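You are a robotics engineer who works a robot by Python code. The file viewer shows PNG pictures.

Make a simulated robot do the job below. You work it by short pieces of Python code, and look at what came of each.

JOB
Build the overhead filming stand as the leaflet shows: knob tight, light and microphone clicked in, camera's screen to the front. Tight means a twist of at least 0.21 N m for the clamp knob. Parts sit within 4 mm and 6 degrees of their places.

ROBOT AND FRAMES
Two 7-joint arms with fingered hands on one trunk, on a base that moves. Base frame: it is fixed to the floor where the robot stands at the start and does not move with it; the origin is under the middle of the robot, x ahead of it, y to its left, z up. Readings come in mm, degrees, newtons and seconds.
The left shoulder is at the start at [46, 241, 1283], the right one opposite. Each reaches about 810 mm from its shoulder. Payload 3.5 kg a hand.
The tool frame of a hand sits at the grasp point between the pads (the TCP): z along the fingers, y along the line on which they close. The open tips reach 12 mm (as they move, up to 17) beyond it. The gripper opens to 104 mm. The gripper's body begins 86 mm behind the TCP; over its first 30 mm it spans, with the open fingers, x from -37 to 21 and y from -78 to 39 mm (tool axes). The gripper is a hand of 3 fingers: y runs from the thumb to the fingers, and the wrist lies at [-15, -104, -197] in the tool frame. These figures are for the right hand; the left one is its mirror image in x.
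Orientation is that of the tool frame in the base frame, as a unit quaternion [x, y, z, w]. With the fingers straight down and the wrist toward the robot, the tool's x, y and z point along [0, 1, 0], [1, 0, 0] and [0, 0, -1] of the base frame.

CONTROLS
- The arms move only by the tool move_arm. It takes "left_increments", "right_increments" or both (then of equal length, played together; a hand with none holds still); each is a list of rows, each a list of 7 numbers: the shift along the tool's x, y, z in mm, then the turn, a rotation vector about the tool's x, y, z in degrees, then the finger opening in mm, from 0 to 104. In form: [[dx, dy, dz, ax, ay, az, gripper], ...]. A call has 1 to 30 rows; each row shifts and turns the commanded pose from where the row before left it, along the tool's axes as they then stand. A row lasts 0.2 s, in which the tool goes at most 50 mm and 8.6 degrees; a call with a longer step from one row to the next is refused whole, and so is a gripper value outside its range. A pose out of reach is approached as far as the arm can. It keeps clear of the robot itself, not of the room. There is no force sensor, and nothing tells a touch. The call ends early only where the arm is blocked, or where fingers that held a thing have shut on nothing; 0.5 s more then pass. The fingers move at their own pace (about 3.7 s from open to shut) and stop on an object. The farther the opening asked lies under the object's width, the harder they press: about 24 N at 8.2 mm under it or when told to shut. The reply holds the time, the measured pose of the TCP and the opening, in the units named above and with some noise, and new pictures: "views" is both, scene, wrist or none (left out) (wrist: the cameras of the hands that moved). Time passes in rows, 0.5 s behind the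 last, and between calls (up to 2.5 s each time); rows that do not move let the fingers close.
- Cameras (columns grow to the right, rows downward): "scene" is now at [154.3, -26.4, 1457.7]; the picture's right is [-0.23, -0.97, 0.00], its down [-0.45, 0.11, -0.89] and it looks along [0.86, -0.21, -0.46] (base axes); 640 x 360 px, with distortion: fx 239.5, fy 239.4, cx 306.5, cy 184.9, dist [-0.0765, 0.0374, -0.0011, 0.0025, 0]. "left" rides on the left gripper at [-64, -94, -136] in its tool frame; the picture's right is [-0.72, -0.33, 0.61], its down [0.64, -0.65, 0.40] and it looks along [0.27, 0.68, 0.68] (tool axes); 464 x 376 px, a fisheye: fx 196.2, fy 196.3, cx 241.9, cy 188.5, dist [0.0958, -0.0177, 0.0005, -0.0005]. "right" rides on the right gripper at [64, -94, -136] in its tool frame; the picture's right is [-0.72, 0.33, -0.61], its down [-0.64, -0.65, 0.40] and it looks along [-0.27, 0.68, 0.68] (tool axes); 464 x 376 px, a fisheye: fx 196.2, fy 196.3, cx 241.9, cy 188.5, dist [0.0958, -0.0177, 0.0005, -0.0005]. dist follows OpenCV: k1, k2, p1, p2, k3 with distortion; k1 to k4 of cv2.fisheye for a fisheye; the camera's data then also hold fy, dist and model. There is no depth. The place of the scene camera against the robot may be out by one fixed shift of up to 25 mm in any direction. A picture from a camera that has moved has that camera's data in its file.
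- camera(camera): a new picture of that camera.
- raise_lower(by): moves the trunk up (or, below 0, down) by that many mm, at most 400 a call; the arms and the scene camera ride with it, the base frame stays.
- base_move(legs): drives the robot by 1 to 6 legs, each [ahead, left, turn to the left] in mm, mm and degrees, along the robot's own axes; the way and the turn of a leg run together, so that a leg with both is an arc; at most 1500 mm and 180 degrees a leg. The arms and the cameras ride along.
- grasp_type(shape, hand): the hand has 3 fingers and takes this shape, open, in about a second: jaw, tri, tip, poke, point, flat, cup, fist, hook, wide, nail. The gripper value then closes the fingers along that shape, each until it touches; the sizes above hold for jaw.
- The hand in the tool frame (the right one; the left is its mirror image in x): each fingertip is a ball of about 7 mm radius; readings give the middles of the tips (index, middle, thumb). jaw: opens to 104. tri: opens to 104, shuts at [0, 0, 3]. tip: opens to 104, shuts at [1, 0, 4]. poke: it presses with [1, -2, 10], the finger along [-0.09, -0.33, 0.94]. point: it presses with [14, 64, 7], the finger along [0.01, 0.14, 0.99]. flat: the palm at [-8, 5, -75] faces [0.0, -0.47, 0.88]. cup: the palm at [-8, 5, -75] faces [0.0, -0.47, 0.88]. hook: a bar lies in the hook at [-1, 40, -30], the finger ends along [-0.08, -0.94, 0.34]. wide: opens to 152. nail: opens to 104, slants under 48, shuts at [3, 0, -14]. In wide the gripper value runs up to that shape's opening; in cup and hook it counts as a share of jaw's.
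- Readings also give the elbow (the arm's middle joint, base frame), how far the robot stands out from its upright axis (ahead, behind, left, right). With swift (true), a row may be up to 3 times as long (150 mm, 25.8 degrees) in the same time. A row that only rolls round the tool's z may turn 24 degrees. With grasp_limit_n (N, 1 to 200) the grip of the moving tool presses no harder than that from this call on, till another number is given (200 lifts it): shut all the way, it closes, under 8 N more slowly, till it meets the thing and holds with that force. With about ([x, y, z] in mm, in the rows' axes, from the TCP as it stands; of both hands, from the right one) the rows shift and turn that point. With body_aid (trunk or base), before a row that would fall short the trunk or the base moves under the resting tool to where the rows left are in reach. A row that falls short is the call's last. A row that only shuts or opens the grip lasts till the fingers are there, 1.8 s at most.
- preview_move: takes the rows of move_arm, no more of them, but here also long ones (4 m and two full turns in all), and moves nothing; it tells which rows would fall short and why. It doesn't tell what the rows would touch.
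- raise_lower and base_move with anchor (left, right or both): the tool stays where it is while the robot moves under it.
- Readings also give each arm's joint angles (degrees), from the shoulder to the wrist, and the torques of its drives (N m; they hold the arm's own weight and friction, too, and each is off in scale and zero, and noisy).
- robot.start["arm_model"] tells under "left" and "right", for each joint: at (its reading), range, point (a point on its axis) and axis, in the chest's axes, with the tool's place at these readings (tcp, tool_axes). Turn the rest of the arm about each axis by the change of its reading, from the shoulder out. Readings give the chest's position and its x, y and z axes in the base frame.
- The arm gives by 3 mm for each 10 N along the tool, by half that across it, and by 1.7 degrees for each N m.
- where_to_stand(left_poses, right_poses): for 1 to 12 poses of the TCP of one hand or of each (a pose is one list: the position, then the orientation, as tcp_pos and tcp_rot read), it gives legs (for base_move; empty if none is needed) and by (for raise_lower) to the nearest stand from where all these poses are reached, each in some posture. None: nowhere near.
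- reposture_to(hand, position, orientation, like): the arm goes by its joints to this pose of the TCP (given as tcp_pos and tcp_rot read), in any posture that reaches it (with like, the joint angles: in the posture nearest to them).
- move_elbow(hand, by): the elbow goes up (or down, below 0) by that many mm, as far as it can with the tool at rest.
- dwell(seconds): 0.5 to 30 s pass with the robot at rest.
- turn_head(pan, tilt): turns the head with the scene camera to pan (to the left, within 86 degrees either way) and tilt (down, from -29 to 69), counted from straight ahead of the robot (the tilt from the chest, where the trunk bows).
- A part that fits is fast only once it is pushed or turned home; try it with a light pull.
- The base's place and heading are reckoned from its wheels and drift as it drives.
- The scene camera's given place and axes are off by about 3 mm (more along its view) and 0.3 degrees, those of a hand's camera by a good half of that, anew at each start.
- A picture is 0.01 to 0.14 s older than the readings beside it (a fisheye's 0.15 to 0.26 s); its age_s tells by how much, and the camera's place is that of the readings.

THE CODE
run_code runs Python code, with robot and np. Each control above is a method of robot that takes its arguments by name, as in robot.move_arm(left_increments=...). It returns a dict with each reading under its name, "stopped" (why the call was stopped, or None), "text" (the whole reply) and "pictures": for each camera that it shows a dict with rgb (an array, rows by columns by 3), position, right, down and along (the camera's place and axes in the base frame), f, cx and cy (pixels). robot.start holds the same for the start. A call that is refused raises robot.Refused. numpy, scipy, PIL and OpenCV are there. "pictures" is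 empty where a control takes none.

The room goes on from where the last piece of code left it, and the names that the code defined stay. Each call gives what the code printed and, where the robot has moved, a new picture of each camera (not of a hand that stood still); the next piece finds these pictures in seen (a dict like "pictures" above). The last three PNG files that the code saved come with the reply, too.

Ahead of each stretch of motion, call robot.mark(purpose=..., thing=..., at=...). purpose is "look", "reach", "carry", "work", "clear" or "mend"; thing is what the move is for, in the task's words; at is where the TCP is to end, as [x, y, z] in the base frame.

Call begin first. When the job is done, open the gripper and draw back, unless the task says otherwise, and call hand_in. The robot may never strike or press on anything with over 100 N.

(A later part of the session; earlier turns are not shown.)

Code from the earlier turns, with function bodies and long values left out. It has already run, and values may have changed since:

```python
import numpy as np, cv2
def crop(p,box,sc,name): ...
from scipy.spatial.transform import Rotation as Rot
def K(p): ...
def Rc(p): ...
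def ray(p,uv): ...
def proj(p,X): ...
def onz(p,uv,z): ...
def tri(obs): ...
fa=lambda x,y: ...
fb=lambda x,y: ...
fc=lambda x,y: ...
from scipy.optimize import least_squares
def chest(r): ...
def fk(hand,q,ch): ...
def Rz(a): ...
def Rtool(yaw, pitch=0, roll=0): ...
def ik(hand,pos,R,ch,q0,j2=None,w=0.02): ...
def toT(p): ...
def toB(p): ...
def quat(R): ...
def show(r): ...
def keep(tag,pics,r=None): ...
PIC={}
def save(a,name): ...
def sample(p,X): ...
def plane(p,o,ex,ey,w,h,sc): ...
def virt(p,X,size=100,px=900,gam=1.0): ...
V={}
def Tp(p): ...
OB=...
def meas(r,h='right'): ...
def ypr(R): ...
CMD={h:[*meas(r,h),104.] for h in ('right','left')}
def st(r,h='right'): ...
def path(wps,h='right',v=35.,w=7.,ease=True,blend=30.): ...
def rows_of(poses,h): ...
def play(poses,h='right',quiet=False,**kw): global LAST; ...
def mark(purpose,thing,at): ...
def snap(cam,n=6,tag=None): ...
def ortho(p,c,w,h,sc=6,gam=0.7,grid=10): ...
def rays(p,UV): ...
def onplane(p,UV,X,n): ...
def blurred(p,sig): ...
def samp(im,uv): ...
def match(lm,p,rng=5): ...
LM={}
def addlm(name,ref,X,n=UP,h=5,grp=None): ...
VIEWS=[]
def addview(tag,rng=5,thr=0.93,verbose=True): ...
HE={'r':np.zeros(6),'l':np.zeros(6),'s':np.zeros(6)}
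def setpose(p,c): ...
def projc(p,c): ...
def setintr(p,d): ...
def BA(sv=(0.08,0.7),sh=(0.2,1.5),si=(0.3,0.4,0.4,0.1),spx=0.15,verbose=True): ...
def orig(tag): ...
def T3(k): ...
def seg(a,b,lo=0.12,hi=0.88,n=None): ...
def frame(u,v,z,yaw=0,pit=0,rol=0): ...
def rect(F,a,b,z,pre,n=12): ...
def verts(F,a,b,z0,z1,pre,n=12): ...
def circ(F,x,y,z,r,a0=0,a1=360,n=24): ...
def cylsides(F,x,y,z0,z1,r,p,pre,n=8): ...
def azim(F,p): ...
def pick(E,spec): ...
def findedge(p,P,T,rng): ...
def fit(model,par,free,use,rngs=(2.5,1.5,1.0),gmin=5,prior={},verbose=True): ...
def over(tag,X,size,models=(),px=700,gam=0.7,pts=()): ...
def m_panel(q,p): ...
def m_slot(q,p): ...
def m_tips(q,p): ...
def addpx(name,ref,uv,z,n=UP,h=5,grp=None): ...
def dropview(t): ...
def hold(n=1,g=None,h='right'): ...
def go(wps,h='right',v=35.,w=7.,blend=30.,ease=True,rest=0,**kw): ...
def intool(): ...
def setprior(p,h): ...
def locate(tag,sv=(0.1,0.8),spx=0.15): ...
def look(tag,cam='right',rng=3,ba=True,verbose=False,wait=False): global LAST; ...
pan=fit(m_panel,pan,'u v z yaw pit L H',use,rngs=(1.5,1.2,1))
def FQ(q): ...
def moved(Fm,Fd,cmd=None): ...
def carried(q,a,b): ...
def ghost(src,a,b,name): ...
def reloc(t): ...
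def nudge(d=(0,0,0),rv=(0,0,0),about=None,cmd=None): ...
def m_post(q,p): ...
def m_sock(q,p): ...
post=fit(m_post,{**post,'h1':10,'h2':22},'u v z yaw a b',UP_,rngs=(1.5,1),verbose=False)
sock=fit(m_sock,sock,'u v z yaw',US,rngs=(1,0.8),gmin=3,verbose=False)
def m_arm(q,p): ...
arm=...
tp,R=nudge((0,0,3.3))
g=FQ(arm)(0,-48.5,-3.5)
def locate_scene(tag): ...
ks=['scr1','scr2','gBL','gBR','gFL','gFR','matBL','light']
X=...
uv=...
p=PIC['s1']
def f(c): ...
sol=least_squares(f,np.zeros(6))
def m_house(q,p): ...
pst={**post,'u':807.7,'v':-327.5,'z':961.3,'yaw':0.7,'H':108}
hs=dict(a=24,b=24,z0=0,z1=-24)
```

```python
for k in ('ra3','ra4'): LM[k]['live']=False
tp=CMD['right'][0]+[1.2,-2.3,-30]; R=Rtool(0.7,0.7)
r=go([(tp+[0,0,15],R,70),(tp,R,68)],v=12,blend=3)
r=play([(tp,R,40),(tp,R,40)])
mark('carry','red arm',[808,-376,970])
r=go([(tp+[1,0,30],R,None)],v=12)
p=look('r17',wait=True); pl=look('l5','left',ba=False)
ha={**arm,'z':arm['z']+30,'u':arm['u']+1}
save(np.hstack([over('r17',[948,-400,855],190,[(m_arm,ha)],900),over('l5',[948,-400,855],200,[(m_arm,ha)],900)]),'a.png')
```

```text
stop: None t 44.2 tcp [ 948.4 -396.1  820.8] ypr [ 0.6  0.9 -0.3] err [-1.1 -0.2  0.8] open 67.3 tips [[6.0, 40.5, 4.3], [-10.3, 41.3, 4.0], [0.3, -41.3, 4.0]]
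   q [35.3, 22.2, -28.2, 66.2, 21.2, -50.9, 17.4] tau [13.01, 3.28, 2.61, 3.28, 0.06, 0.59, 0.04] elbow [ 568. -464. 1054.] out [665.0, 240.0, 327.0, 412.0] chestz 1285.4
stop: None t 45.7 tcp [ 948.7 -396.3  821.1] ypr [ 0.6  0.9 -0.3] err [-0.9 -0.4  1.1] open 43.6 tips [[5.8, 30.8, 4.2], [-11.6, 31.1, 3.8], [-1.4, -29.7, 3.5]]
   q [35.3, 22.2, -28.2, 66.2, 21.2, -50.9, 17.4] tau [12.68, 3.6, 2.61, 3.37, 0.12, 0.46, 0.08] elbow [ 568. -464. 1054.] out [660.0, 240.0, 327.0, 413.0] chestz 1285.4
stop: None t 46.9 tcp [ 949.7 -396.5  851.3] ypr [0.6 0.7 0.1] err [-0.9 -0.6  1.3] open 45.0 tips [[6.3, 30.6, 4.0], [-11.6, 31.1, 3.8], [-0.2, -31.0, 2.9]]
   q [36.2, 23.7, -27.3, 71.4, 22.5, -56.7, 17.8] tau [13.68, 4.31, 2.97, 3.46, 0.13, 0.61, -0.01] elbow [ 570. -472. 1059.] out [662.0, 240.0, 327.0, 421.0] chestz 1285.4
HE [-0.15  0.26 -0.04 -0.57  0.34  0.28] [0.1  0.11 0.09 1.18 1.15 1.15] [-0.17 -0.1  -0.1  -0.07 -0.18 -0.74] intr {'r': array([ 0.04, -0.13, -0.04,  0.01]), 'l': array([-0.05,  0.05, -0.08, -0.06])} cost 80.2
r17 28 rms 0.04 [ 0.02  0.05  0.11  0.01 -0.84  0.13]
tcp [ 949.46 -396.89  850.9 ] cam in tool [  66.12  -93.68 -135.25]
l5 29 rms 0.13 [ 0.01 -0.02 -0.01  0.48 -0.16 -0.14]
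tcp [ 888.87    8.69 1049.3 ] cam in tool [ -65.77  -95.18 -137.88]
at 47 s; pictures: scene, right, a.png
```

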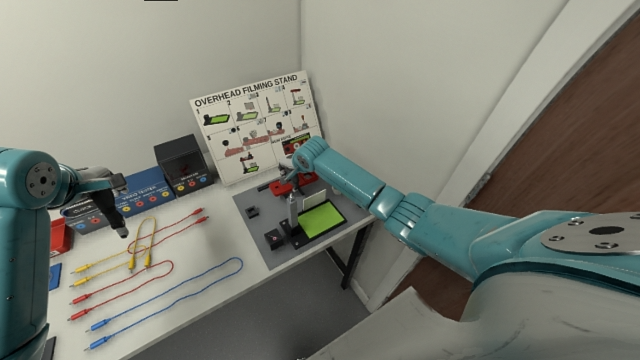

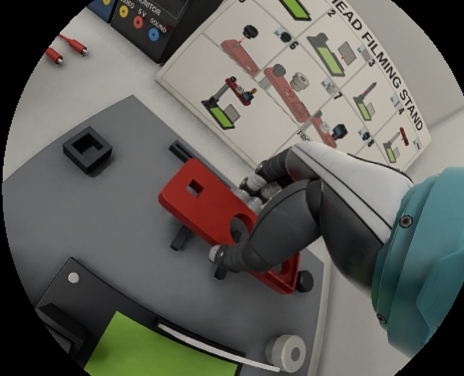

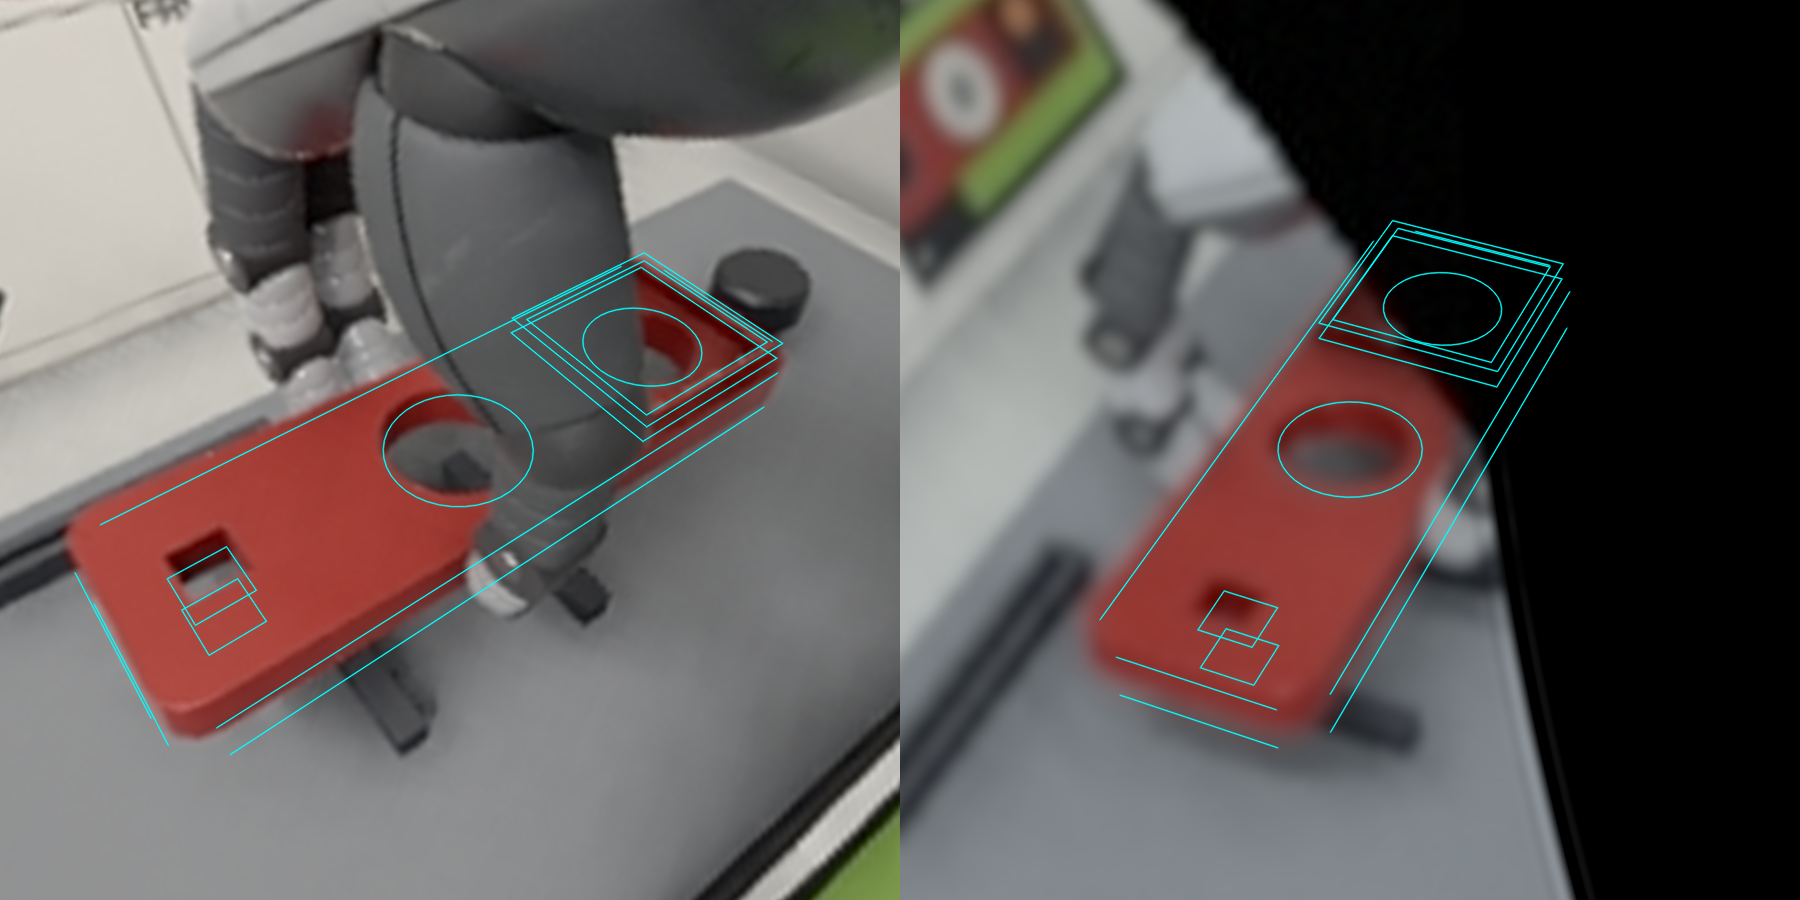

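```python
UA='sF sB sL sR F:0:0.36 B:0:0.45 L Fb:0:0.35 Fb:0.7:1 c1:0:0.5 F:0.7:1'
ha=fit(m_arm,{**ha,'u':ha['u']+2.3,'z':ha['z']+2.2,'yaw':-0.8,'rol':1.2},'u v z yaw pit rol',{'r17':UA,'l5':'sF sB sL sR B:0:0.6 Lb c1 Fb:0:0.25'},rngs=(2,1.5,1))
save(np.hstack([over('r17',[948,-400,855],190,[(m_arm,ha)],900),over('l5',[948,-400,855],200,[(m_arm,ha)],900)]),'a.png')
pst=fit(m_post,pst,'u v',{'r15':'vBL vFL:0.5:1 vFL:0:0.1 tL vFR:0.85:1'},rngs=(1.5,1.2,1),gmin=4)
ten=fit(m_post,{**post,'h1':10.3,'h2':23.3},'h1 c d',{'r7':'wFR wBR nR','r5':'wBR','r9':'wBR'},rngs=(1.5,1.2,1),gmin=4)
save(np.hstack([over(t,[936,-245,962],36,[(m_post,ten)],600) for t in ('r7','r5','r8')]),'b.png')
```

```text
r17 sF -0.25/0.21(8) sB 0.10/0.14(8) sL -0.06/0.19(8) sR 0.02/0.16(8) F -0.04/0.14(20) B 0.10/0.17(14) L 0.00/0.22(12) Fb 0.15/0.21(20) c1 -0.05/0.20(18)
   l5 sF 0.03/0.08(8) sB -0.16/0.09(8) sL -0.26/0.14(8) sR 0.32/0.08(8) B -0.46/0.10(17) Lb 0.14/0.14(12) c1 0.26/0.13(36) Fb 0.06/0.25(8)
u=951.31(0.15) v=-346.35(0.06) z=855.58(0.21) yaw=0.97(0.15) pit=0.55(0.21) rol=3.33(0.24)
   r15 vBL -0.18/0.19(14) vFL 0.15/0.27(11) tL -0.02/0.12(12) vFR 0.10/0.17(3)
u=808.91(0.25) v=-328.41(0.10)
   r7 wFR -0.01/0.06(6) wBR 0.07/0.07(6) nR 0.13/0.21(6)
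   r5 wBR -0.05/0.13(6)
   r9 wBR 0.07/0.55(4)
h1=9.33(0.19) c=12.06(0.06) d=11.04(0.09)
at 47 s; pictures: a.png, b.png
```

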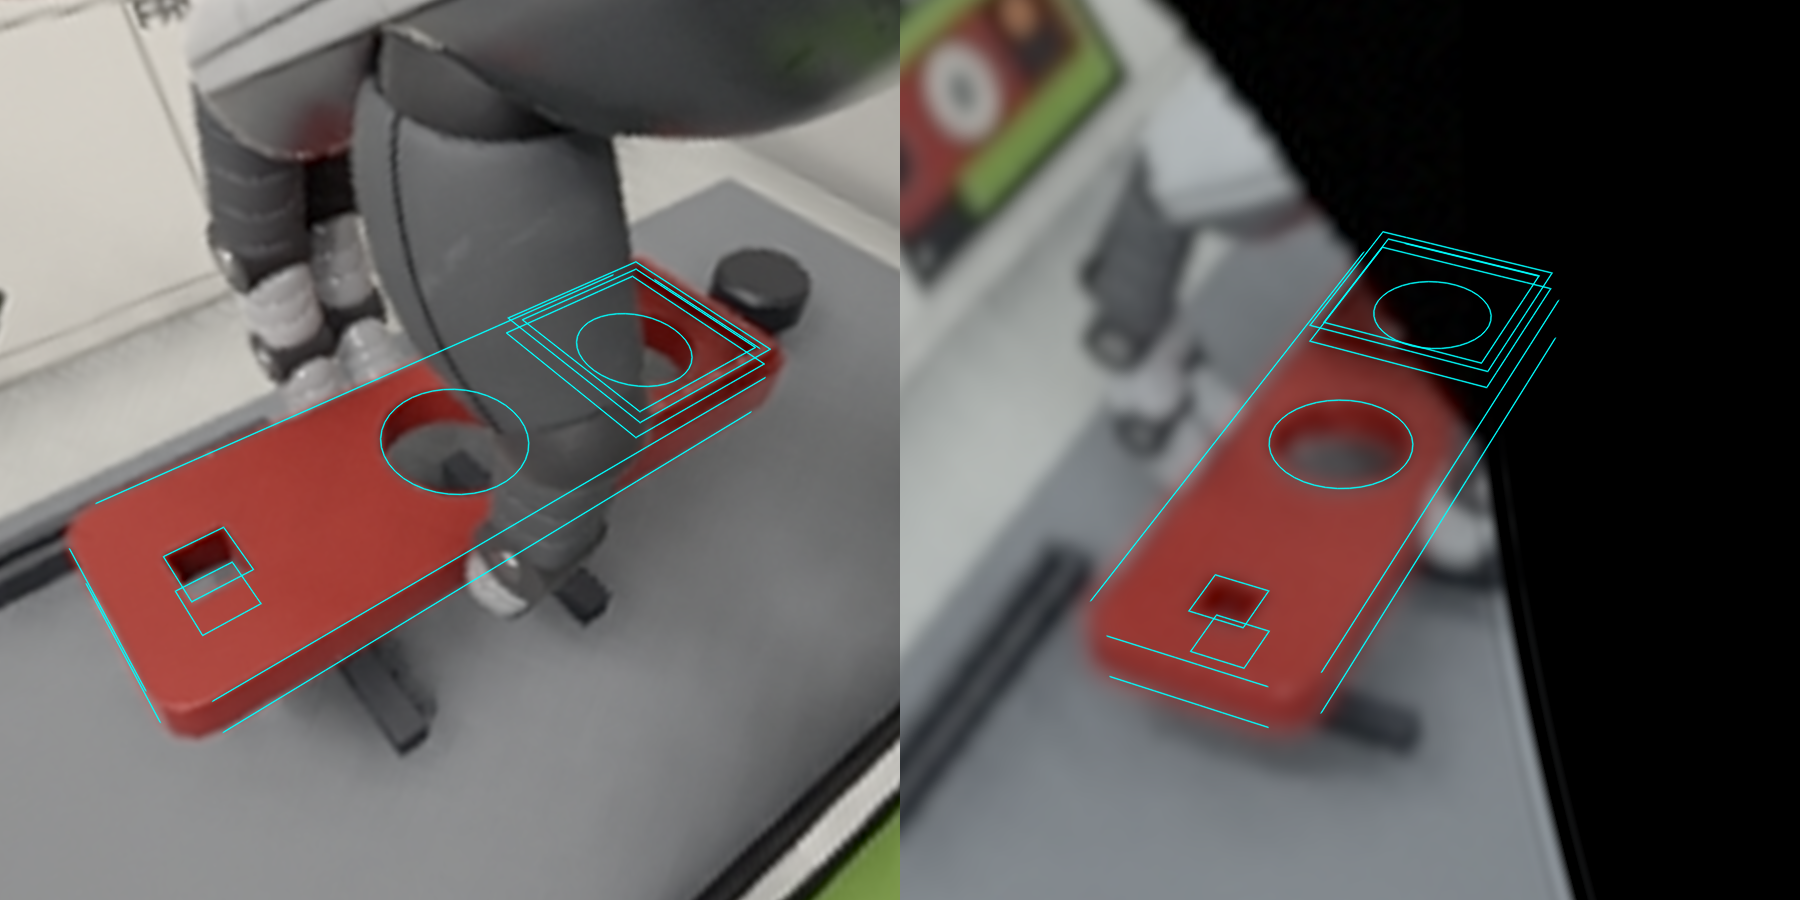

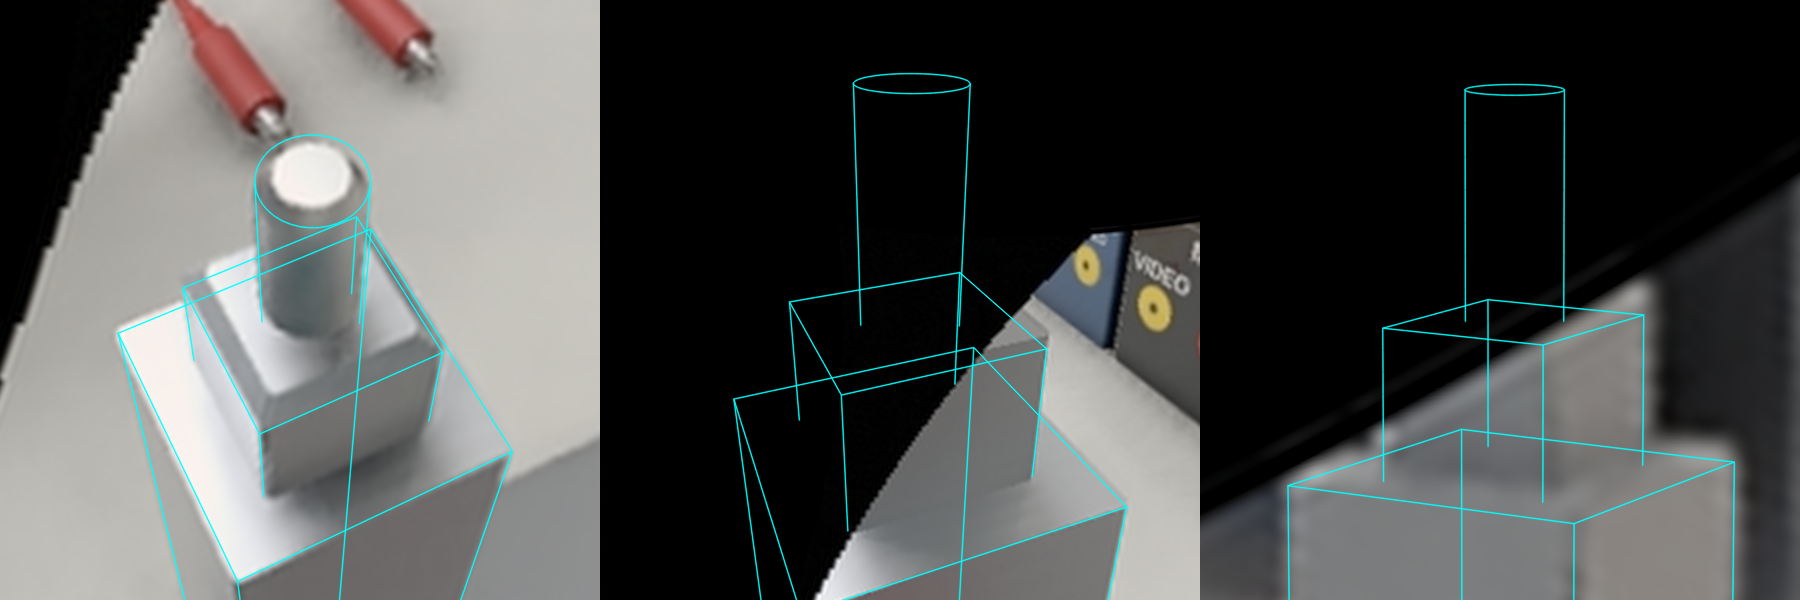

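```python
tp,R=moved(FQ(ha),frame(808+42,-327.5,1003,0.8)); print(tp,ypr(R))
r=go([([935,-392,915],None,None),(tp+[18,0,-12],R,None),(tp,R,None)],v=30,blend=15)
p=look('r18',wait=True)
ha2=fit(m_arm,carried(ha,'r17','r18'),'u v z yaw pit rol',{'r18':UA},rngs=(2.5,1.5,1)); print(carried(ha,'r17','r18'))
pst={**pst,'u':808,'v':-327.6,'c':11.8,'d':11.8,'h1':10,'h2':23.5,'a':20,'b':20}
save(np.hstack([over('r18',FQ(ha2)(0,-50,0),190,[(m_arm,ha2)],900),over('r18',[808,-327,965],50,[(m_post,pst)],900)]),'a.png')
```

```text
[ 849.18 -377.3  1000.29] [ 0.6   1.26 -3.33]
stop: None t 49.4 tcp [ 849.3 -378.1 1001.4] ypr [ 0.4  1.6 -3.1] err [ 0.1 -0.8  1.1] open 45.0 tips [[6.3, 30.6, 4.0], [-11.6, 31.1, 3.8], [-0.2, -31.0, 2.9]]
   q [30.7, 34.7, -23.4, 117.4, 23.7, -91.3, 31.0] tau [11.11, 4.89, 3.63, 2.57, -0.07, 0.5, -0.01] elbow [ 536. -524. 1066.] out [609.0, 240.0, 327.0, 477.0] chestz 1285.8
HE [-0.16  0.23 -0.04 -0.58  0.44  0.31] [0.1  0.1  0.09 1.18 1.14 1.15] [-0.18 -0.1  -0.1  -0.02 -0.18 -0.77] intr {'r': array([ 0.01, -0.15, -0.01,  0.01]), 'l': array([-0.04,  0.05, -0.1 , -0.06])} cost 92.2
r18 37 rms 0.13 [-0.02 -0.06  0.02  0.22 -0.18 -0.45]
tcp [ 849.62 -378.07 1001.2 ] cam in tool [  66.02  -94.79 -135.43]
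   r18 sF -0.26/0.16(8) sB 0.21/0.10(8) sL 0.01/0.24(8) sR -0.08/0.07(8) F 0.04/0.19(20) B -0.08/0.12(14) L 0.12/0.34(12) Fb -0.01/0.24(19) c1 -0.07/0.26(18)
u=851.13(0.28) v=-327.63(0.08) z=1001.58(0.41) yaw=0.39(0.27) pit=-0.82(0.25) rol=-0.56(0.47)
{'u': np.float64(850.179645368847), 'v': np.float64(-327.3616740631368), 'z': np.float64(1003.1146331277598), 'yaw': np.float64(0.840723278195173), 'pit': np.float64(-0.1744132412511501), 'rol': np.float64(0.12979441414022427), 's': np.float64(12.31719547827922), 'W': np.float64(51.94802088432253), 'e': np.float64(19.660267193876077), 'L': 160, 'T': np.float64(11.3363235402), 'y1': np.float64(58.019041179165875), 'r1': np.float64(16.164323235583673), 'y2': np.float64(113.81109870548046), 'r2': np.float64(14.24956287666939), 'P': np.float64(40.0376955642728), 'ph': np.float64(4.61695138722172)}
at 50 s; pictures: scene, right, a.png
```

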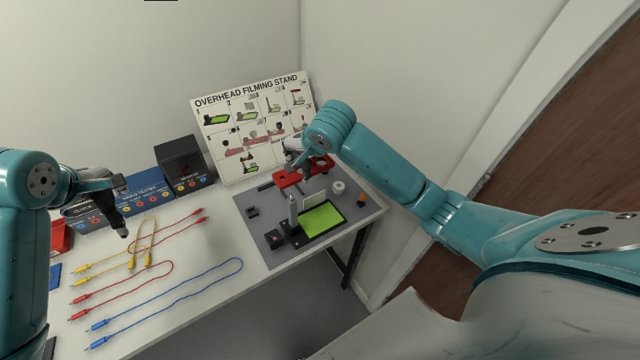

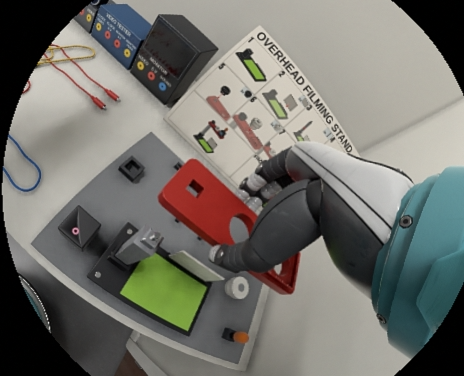

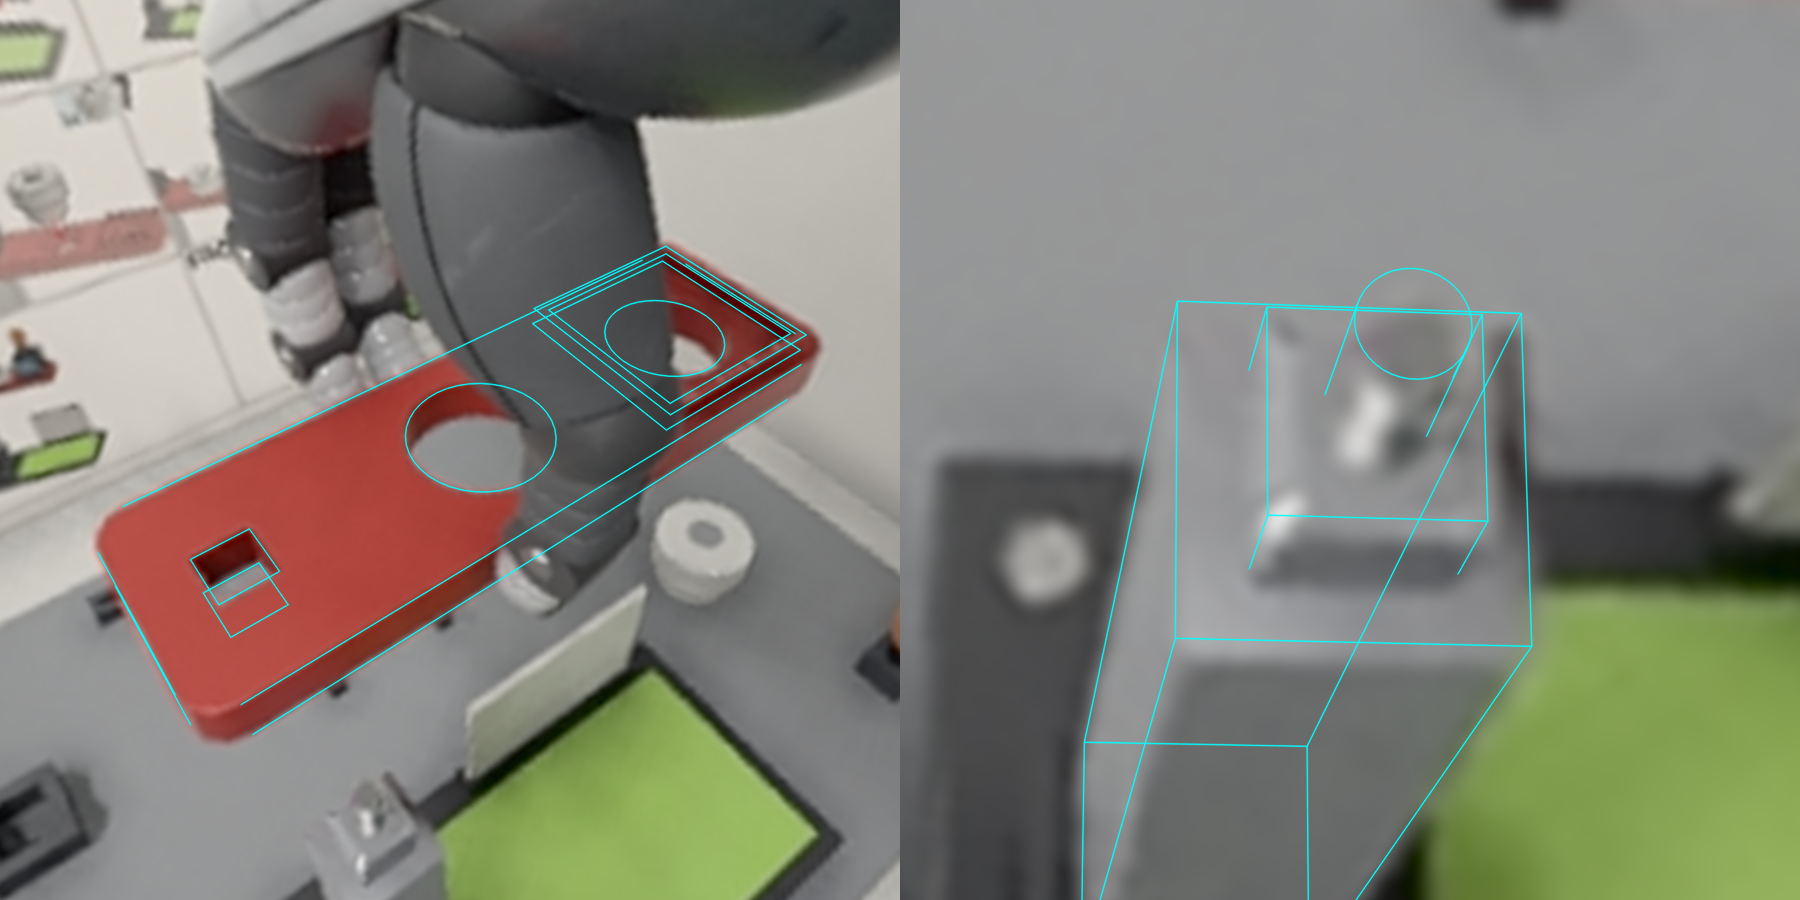

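```python
def outl(tag): return [(k,(proj(PIC[tag],l['X'])[0]-l['obs'][tag]).round(1).tolist()) for k,l in LM.items() if tag in l['obs'] and np.linalg.norm(proj(PIC[tag],l['X'])[0]-l['obs'][tag])>0.4]
def prune():
    for t in VIEWS:
        for k,e in outl(t):
            if LM[k]['ref']!=t: LM[k]['obs'].pop(t); print('pruned',t,k,e)
prune()
pst=fit(m_post,{**pst,'u':807},'u v',{'r18':'tF vFL vFR vBL:0.4:1'},rngs=(1.5,1.2,1),gmin=4)
def avg(a,b,w=0.5): return {k:(1-w)*a[k]+w*b[k] for k in a}
ha3=avg(carried(ha,'r17','r18'),ha2,0.35)
tp,R=moved(FQ(ha3),frame(pst['u'],pst['v'],988,0.78)); print(tp,ypr(R))
r=go([(tp+[8,0,15],R,None),(tp+[0,0,14],R,None),(tp,R,None)],v=10,blend=3)
p=look('r19',wait=True)
ha4=carried(ha3,'r18','r19'); print({k:round(ha4[k],2) for k in 'u v z yaw pit rol'.split()})
save(np.hstack([over('r19',FQ(ha4)(0,0,-5),70,m,800) for m in ([],[(m_arm,ha4),(m_post,pst)])]),'a.png')
```

```text
pruned l1 lf19 [-0.1, 0.4]
pruned r9 scr1 [-0.5, 0.1]
pruned r18 lg4 [0.4, 1.0]
   r18 tF -0.06/0.05(12) vFL 0.45/0.19(20) vFR -0.23/0.19(20) vBL -0.28/0.07(12)
u=806.92(0.08) v=-327.75(0.08)
[ 805.65 -377.59  985.63] [ 0.69  0.86 -3.22]
stop: None t 51.8 tcp [ 804.6 -376.6  984.8] ypr [ 0.5  0.5 -3.3] err [-1.1  1.  -0.8] open 45.0 tips [[6.3, 30.6, 4.0], [-11.6, 31.1, 3.8], [-0.2, -31.0, 2.9]]
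   q [22.4, 37.7, -22.0, 125.9, 22.5, -92.0, 34.0] tau [9.43, 5.18, 3.4, 2.55, -0.22, 0.65, 0.1] elbow [ 502. -541. 1059.] out [609.0, 240.0, 327.0, 490.0] chestz 1285.8
HE [-0.16  0.25 -0.03 -0.67  0.52  0.3 ] [0.1  0.1  0.09 1.17 1.13 1.15] [-0.17 -0.1  -0.09  0.04 -0.19 -0.81] intr {'r': array([ 0.01, -0.15, -0.02,  0.01]), 'l': array([-0.03,  0.05, -0.1 , -0.05])} cost 110.0
r19 38 rms 0.46 [ 0.01  0.01  0.02  0.49  0.22 -0.02]
tcp [ 804.71 -376.57  985.3 ] cam in tool [  64.89  -94.3  -134.73]
{'u': np.float64(806.45), 'v': np.float64(-327.29), 'z': np.float64(986.24), 'yaw': np.float64(0.71), 'pit': np.float64(0.32), 'rol': np.float64(-0.32)}
at 52 s; pictures: scene, right, a.png
```

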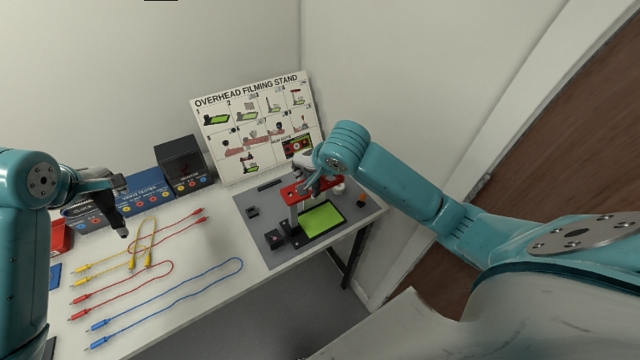

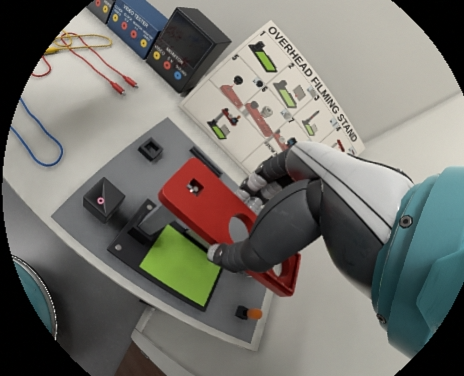

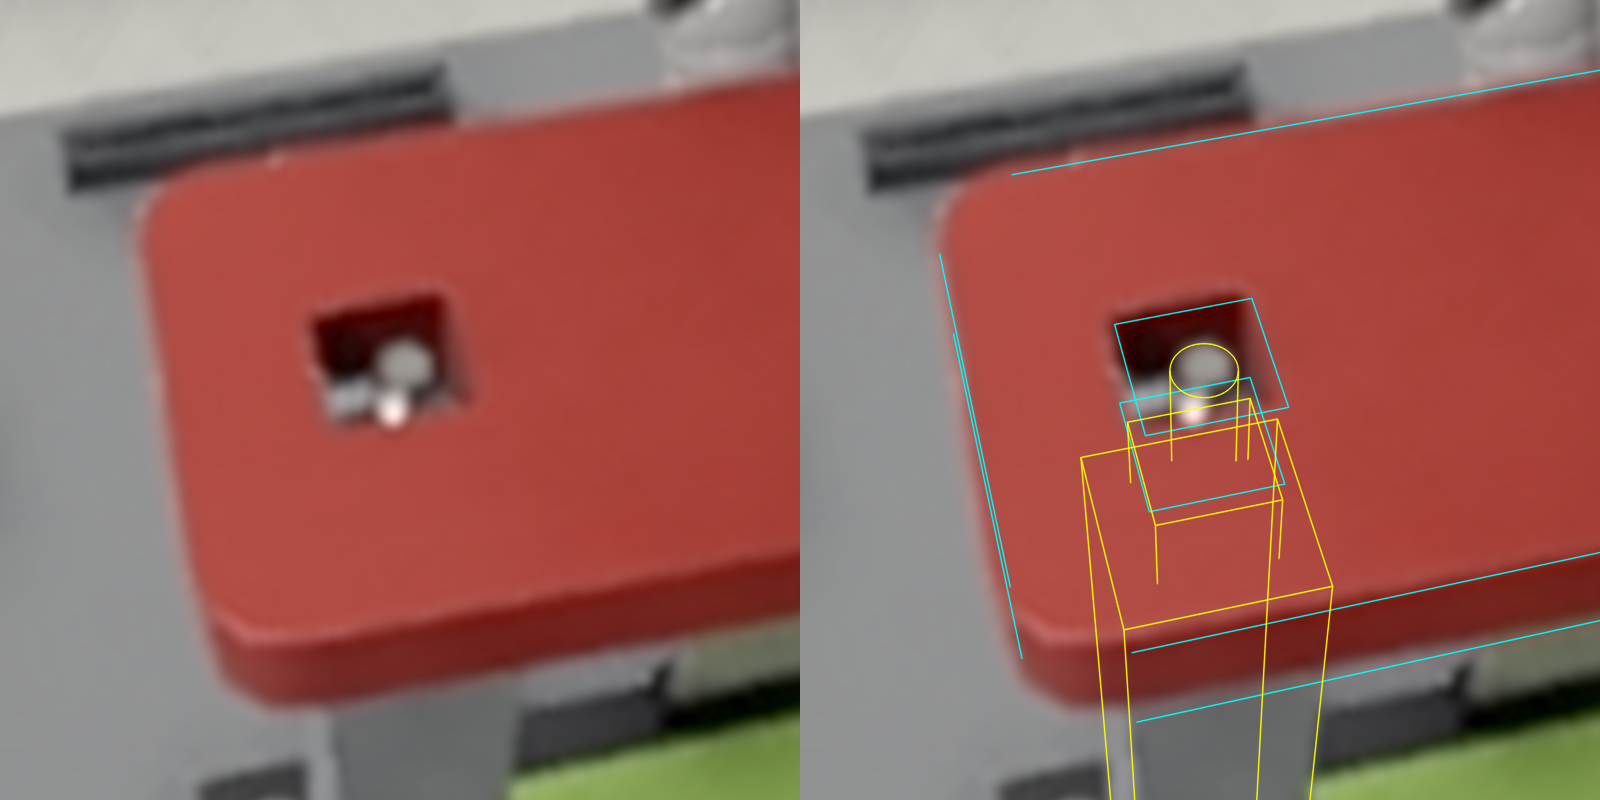

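```python
prune(); BA(verbose=False); locate('r19')
pq=lambda q:print({k:round(float(q[k]),2) for k in 'u v z yaw pit rol'.split() if k in q})
f17=fit(m_arm,ha,'u v z yaw pit rol',{'r17':UA},rngs=(1.5,1),verbose=False); pq(carried(f17,'r17','r19')); pq(carried(ha2,'r18','r19'))
ha5=fit(m_arm,{**ha4,'z':ha4['z']+1,'rol':0.8},'u v z yaw pit rol',{'r19':UA},rngs=(2,1.5,1))
ha6=fit(m_arm,ha5,'u v z yaw pit rol L',{'r19':UA+' R:0:0.9'},rngs=(3,1.5,1),verbose=False); pq(ha6); print(ha6['L'])
arm=fit(m_arm,{**arm,'L':162},'L',{'r7':'R','r3':'R'},rngs=(2,1.5,1))
save(np.hstack([over('r19',FQ(ha5)(0,-50,0),190,[(m_arm,ha5)],900),over('r19',FQ(ha5)(0,0,-5),50,[(m_arm,ha5),(m_post,pst)],900)]),'a.png')
```

```text
pruned r19 gBR [0.9, -2.7]
pruned r19 lg2 [-2.3, 1.5]
HE [-0.16  0.25 -0.03 -0.68  0.53  0.31] [0.1  0.1  0.09 1.17 1.13 1.15] [-0.17 -0.09 -0.09  0.02 -0.19 -0.8 ] intr {'r': array([ 0.01, -0.15, -0.01,  0.01]), 'l': array([-0.03,  0.05, -0.1 , -0.05])} cost 81.7
r19 36 rms 0.04 [ 0.01  0.02  0.03  0.4   0.25 -0.03]
{'u': 806.27, 'v': -327.21, 'z': 986.09, 'yaw': 0.64, 'pit': 0.15, 'rol': -0.44}
{'u': 807.02, 'v': -327.45, 'z': 985.19, 'yaw': 0.42, 'pit': -0.11, 'rol': -0.78}
   r19 sF -0.15/0.40(7) sB 0.08/0.12(8) sL -0.07/0.24(8) sR 0.10/0.21(6) F 0.03/0.12(20) B -0.05/0.24(14) L 0.03/0.12(12) Fb 0.00/0.11(20) c1 -0.05/0.23(17)
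u=808.57(0.23) v=-326.77(0.07) z=984.44(0.35) yaw=-1.66(0.26) pit=-0.70(0.25) rol=-1.65(0.46)
{'u': 808.54, 'v': -326.77, 'z': 984.48, 'yaw': -1.61, 'pit': -0.68, 'rol': -1.56}
164.4055048862796
   r7 R 0.01/0.04(12)
   r3 R -0.01/0.08(12)
L=163.63(0.12)
at 52 s; pictures: a.png
```

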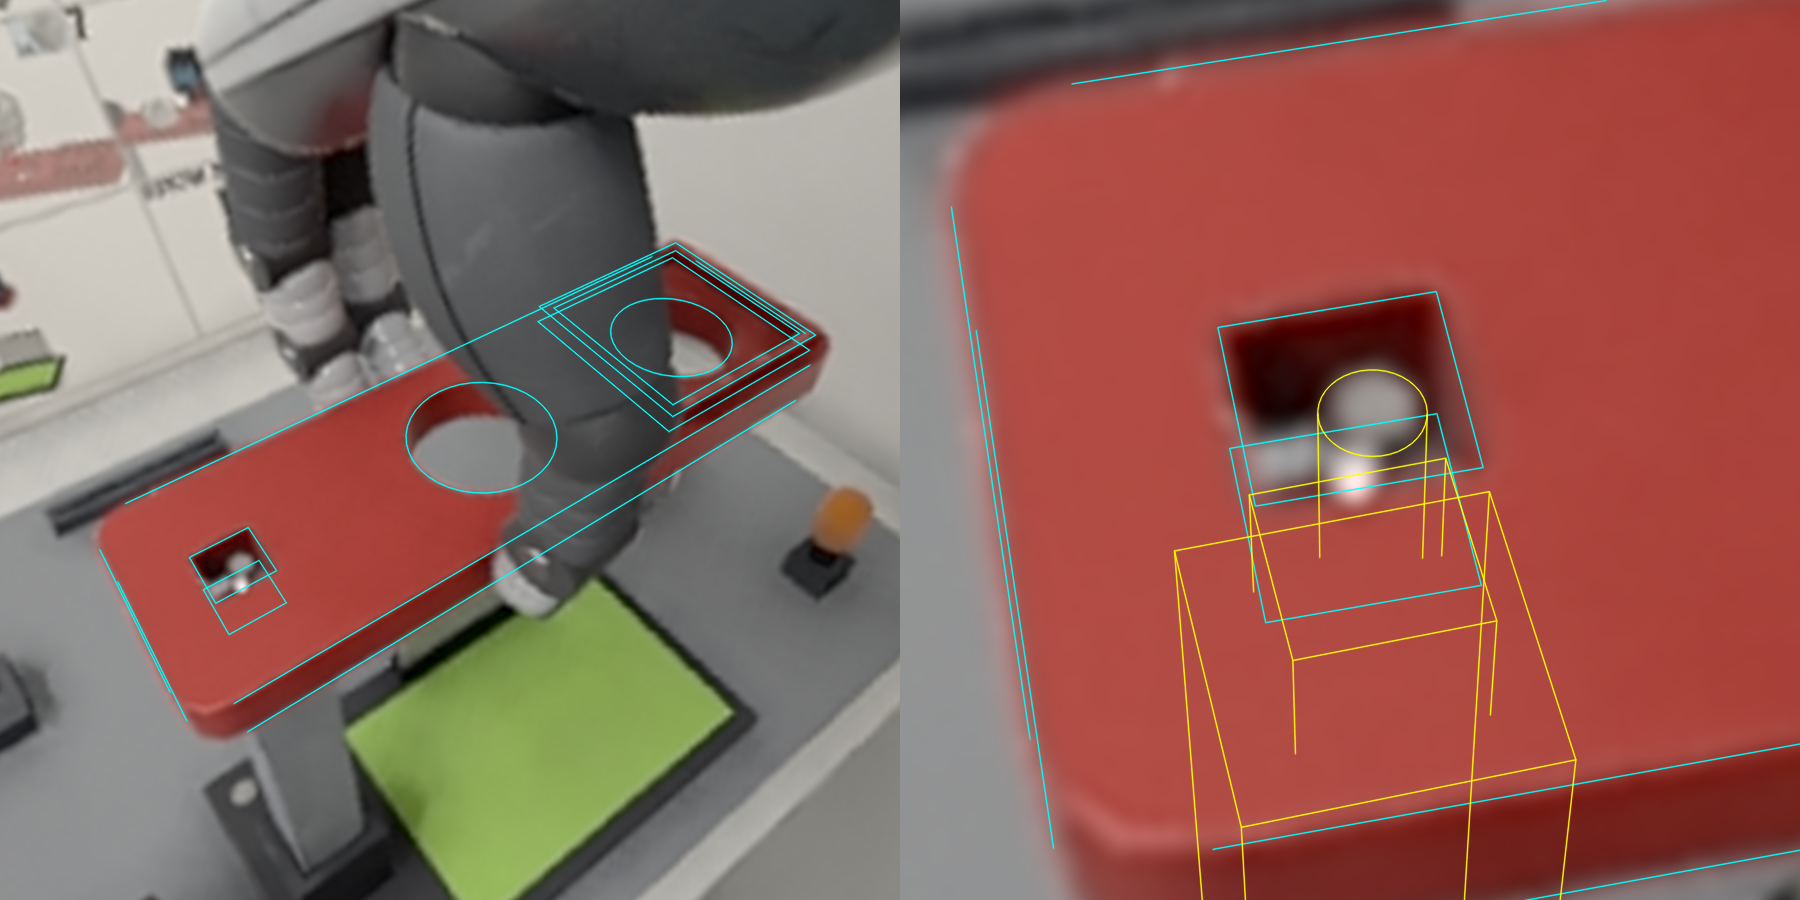

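```python
def pivot(q0,c,d):
    F=FQ(q0); D=Rot.from_rotvec([d['rx'],d['ry'],d['rz']],degrees=True).as_matrix(); o=c+D@(F.o-c)+[d['tx'],d['ty'],d['tz']]; e=Rot.from_matrix(D@F.R).as_euler('ZYX',degrees=True)
    return {**q0,**dict(u=o[0],v=o[1],z=o[2],yaw=e[0],pit=e[1],rol=e[2])}
def fitp(model,q0,c,use,prior,init={},**kw):
    d=fit(lambda d,p:model(pivot(q0,c,d),p),{**{k:0. for k in 'rx ry rz tx ty tz'.split()},**init},' '.join(prior),use,prior=prior,**kw); return pivot(q0,c,d)
ha['L']=164
for t in ('r17','r18','r19'):
    c=PIC[t]['tcp']+PIC[t]['Rt']@[0,0,3.5]
    q=fitp(m_arm,carried(ha,'r17',t),c,{t:UA+' R:0:0.9'},dict(rx=5,ry=0.3,rz=0.05,tx=.05,ty=.05,tz=.05),rngs=(2,1.5,1)); pq(q)
ha7=q
a=snap('scene',8,'s3'); locate_scene('s3')
save(np.hstack([over('s3',FQ(q)(0,-50,0),190,[(m_arm,q),(m_post,pst)],900),over('r19',FQ(ha5)(0,0,-5),50,[(m_arm,q),(m_post,pst)],900)]),'a.png')
```

```text
r17 sF -0.26/0.18(8) sB 0.09/0.15(8) sL -0.11/0.20(8) sR -0.05/0.18(8) F -0.11/0.18(20) B -0.06/0.22(14) L -0.01/0.22(12) Fb 0.05/0.22(20) c1 -0.06/0.17(18) R -0.15/0.44(11)
rx=-0.58(0.14) ry=-0.27(0.19) rz=-0.29(0.10) tx=-0.11(0.06) ty=-0.07(0.05) tz=-0.01(0.05)
{'u': 951.42, 'v': -346.35, 'z': 855.06, 'yaw': 0.68, 'pit': 0.29, 'rol': 2.74}
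   r18 sF -0.31/0.17(8) sB 0.11/0.14(8) sL -0.10/0.25(8) sR -0.06/0.04(8) F -0.07/0.16(20) B -0.17/0.10(14) L -0.11/0.34(12) Fb 0.15/0.21(20) c1 -0.20/0.25(18) R -0.06/0.11(11)
rx=-0.37(0.10) ry=-0.11(0.17) rz=-0.20(0.08) tx=-0.09(0.09) ty=-0.06(0.05) tz=-0.13(0.12)
{'u': 850.26, 'v': -327.35, 'z': 1002.6, 'yaw': 0.65, 'pit': -0.28, 'rol': -0.24}
   r19 sF -0.17/0.42(7) sB 0.04/0.12(8) sL -0.02/0.25(8) sR 0.26/0.21(6) F -0.06/0.12(20) B -0.10/0.24(14) L -0.02/0.15(12) Fb 0.07/0.15(20) c1 -0.21/0.23(17) R -0.04/0.14(11)
rx=-1.24(0.10) ry=-0.81(0.20) rz=-2.26(0.09) tx=-0.06(0.08) ty=0.43(0.06) tz=-0.27(0.12)
{'u': 807.93, 'v': -326.7, 'z': 985.36, 'yaw': -1.4, 'pit': -0.28, 'rol': -1.32}
at 52 s; pictures: a.png
```

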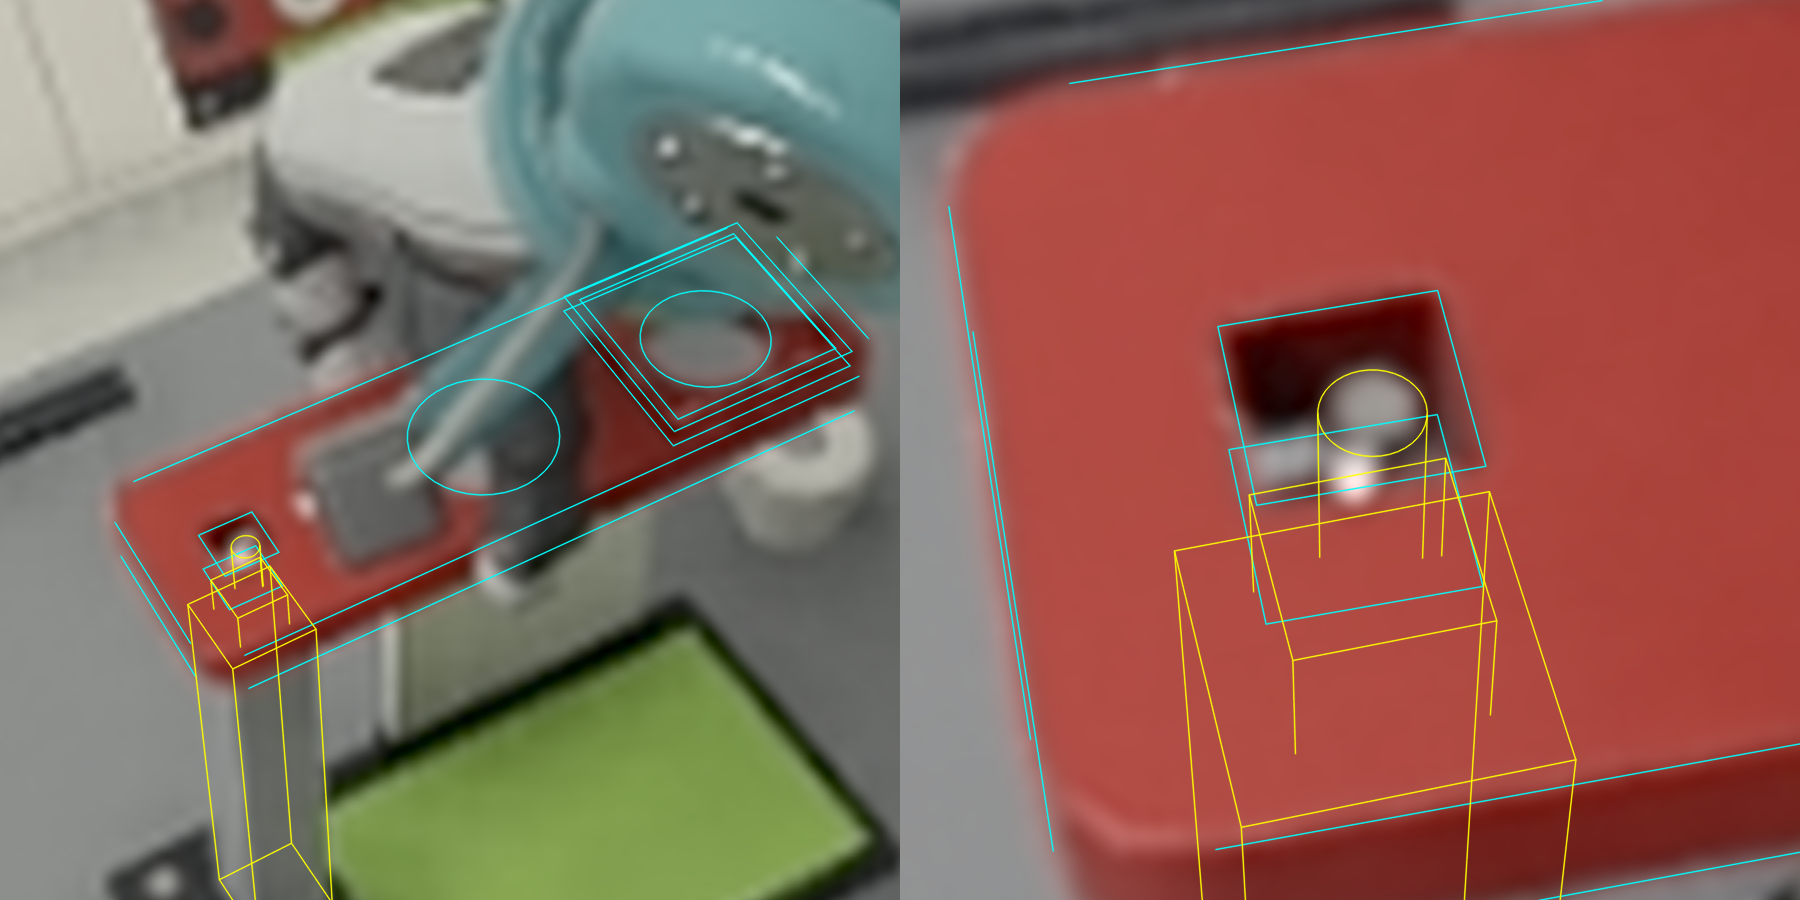

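```python
tp,R=moved(FQ({**ha7,'rol':-1.0}),frame(807.1,-327.7,985.5,0.7)); print(tp,ypr(R))
r=play([(tp,R,40),(tp+[0,0,-2],R,40),(tp+[0,0,-4.5],R,40),(tp+[0,0,-7],R,40)])
p=look('r20',wait=True,ba=False)
def armfit(q,a,b,init={}):
    c=PIC[b]['tcp']+PIC[b]['Rt']@[0,0,3.5]; q0=carried(q,a,b); pq(q0)
    q=fitp(m_arm,q0,c,{b:UA.replace('sF sB sL sR','sB')+' R:0:0.9'},dict(rx=5,ry=1,rz=3,tx=.2,ty=.2,tz=.2),init,rngs=(3,2,1.5,1)); pq(q); return q
ha8=armfit(ha7,'r19','r20')
save(np.hstack([over('r20',FQ(ha8)(0,-50,0),190,[(m_arm,ha8)],900),over('r20',FQ(ha8)(0,0,-5),50,[(m_arm,ha8),(m_post,pst)],900)]),'a.png')
```

```text
[ 806.69 -378.64  984.89] [ 2.78  0.62 -2.21]
stop: None t 53.4 tcp [ 807.1 -378.   978.1] ypr [ 2.4  0.7 -2.2] err [0.4 0.7 0.2] open 45.5 tips [[6.0, 30.2, 4.1], [-11.6, 31.3, 3.9], [-1.0, -31.1, 3.1]]
   q [20.9, 38.6, -20.8, 124.9, 24.6, -88.5, 32.3] tau [8.34, 5.45, 3.61, 2.85, -0.18, 0.64, 0.07] elbow [ 494. -541. 1059.] out [609.0, 240.0, 327.0, 495.0] chestz 1285.8
r20 36 rms 0.22 [ 0.05 -0.05 -0.05  0.33  0.04  0.06]
tcp [ 807.33 -377.92  978.4 ] cam in tool [  64.88  -95.84 -134.93]
{'u': 807.32, 'v': -327.75, 'z': 979.57, 'yaw': 0.61, 'pit': -0.33, 'rol': -0.16}
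   r20 sB 0.30/0.38(8) F -0.01/0.12(20) B -0.10/0.23(14) L -0.04/0.11(12) Fb 0.07/0.11(20) c1 -0.11/0.23(16) R 0.02/0.11(11)
rx=-0.83(0.12) ry=0.46(0.22) rz=0.68(0.09) tx=0.46(0.12) ty=-0.16(0.07) tz=-0.05(0.15)
{'u': 807.22, 'v': -327.85, 'z': 978.8, 'yaw': 1.29, 'pit': 0.15, 'rol': -0.98}
at 54 s; pictures: scene, right, a.png
```

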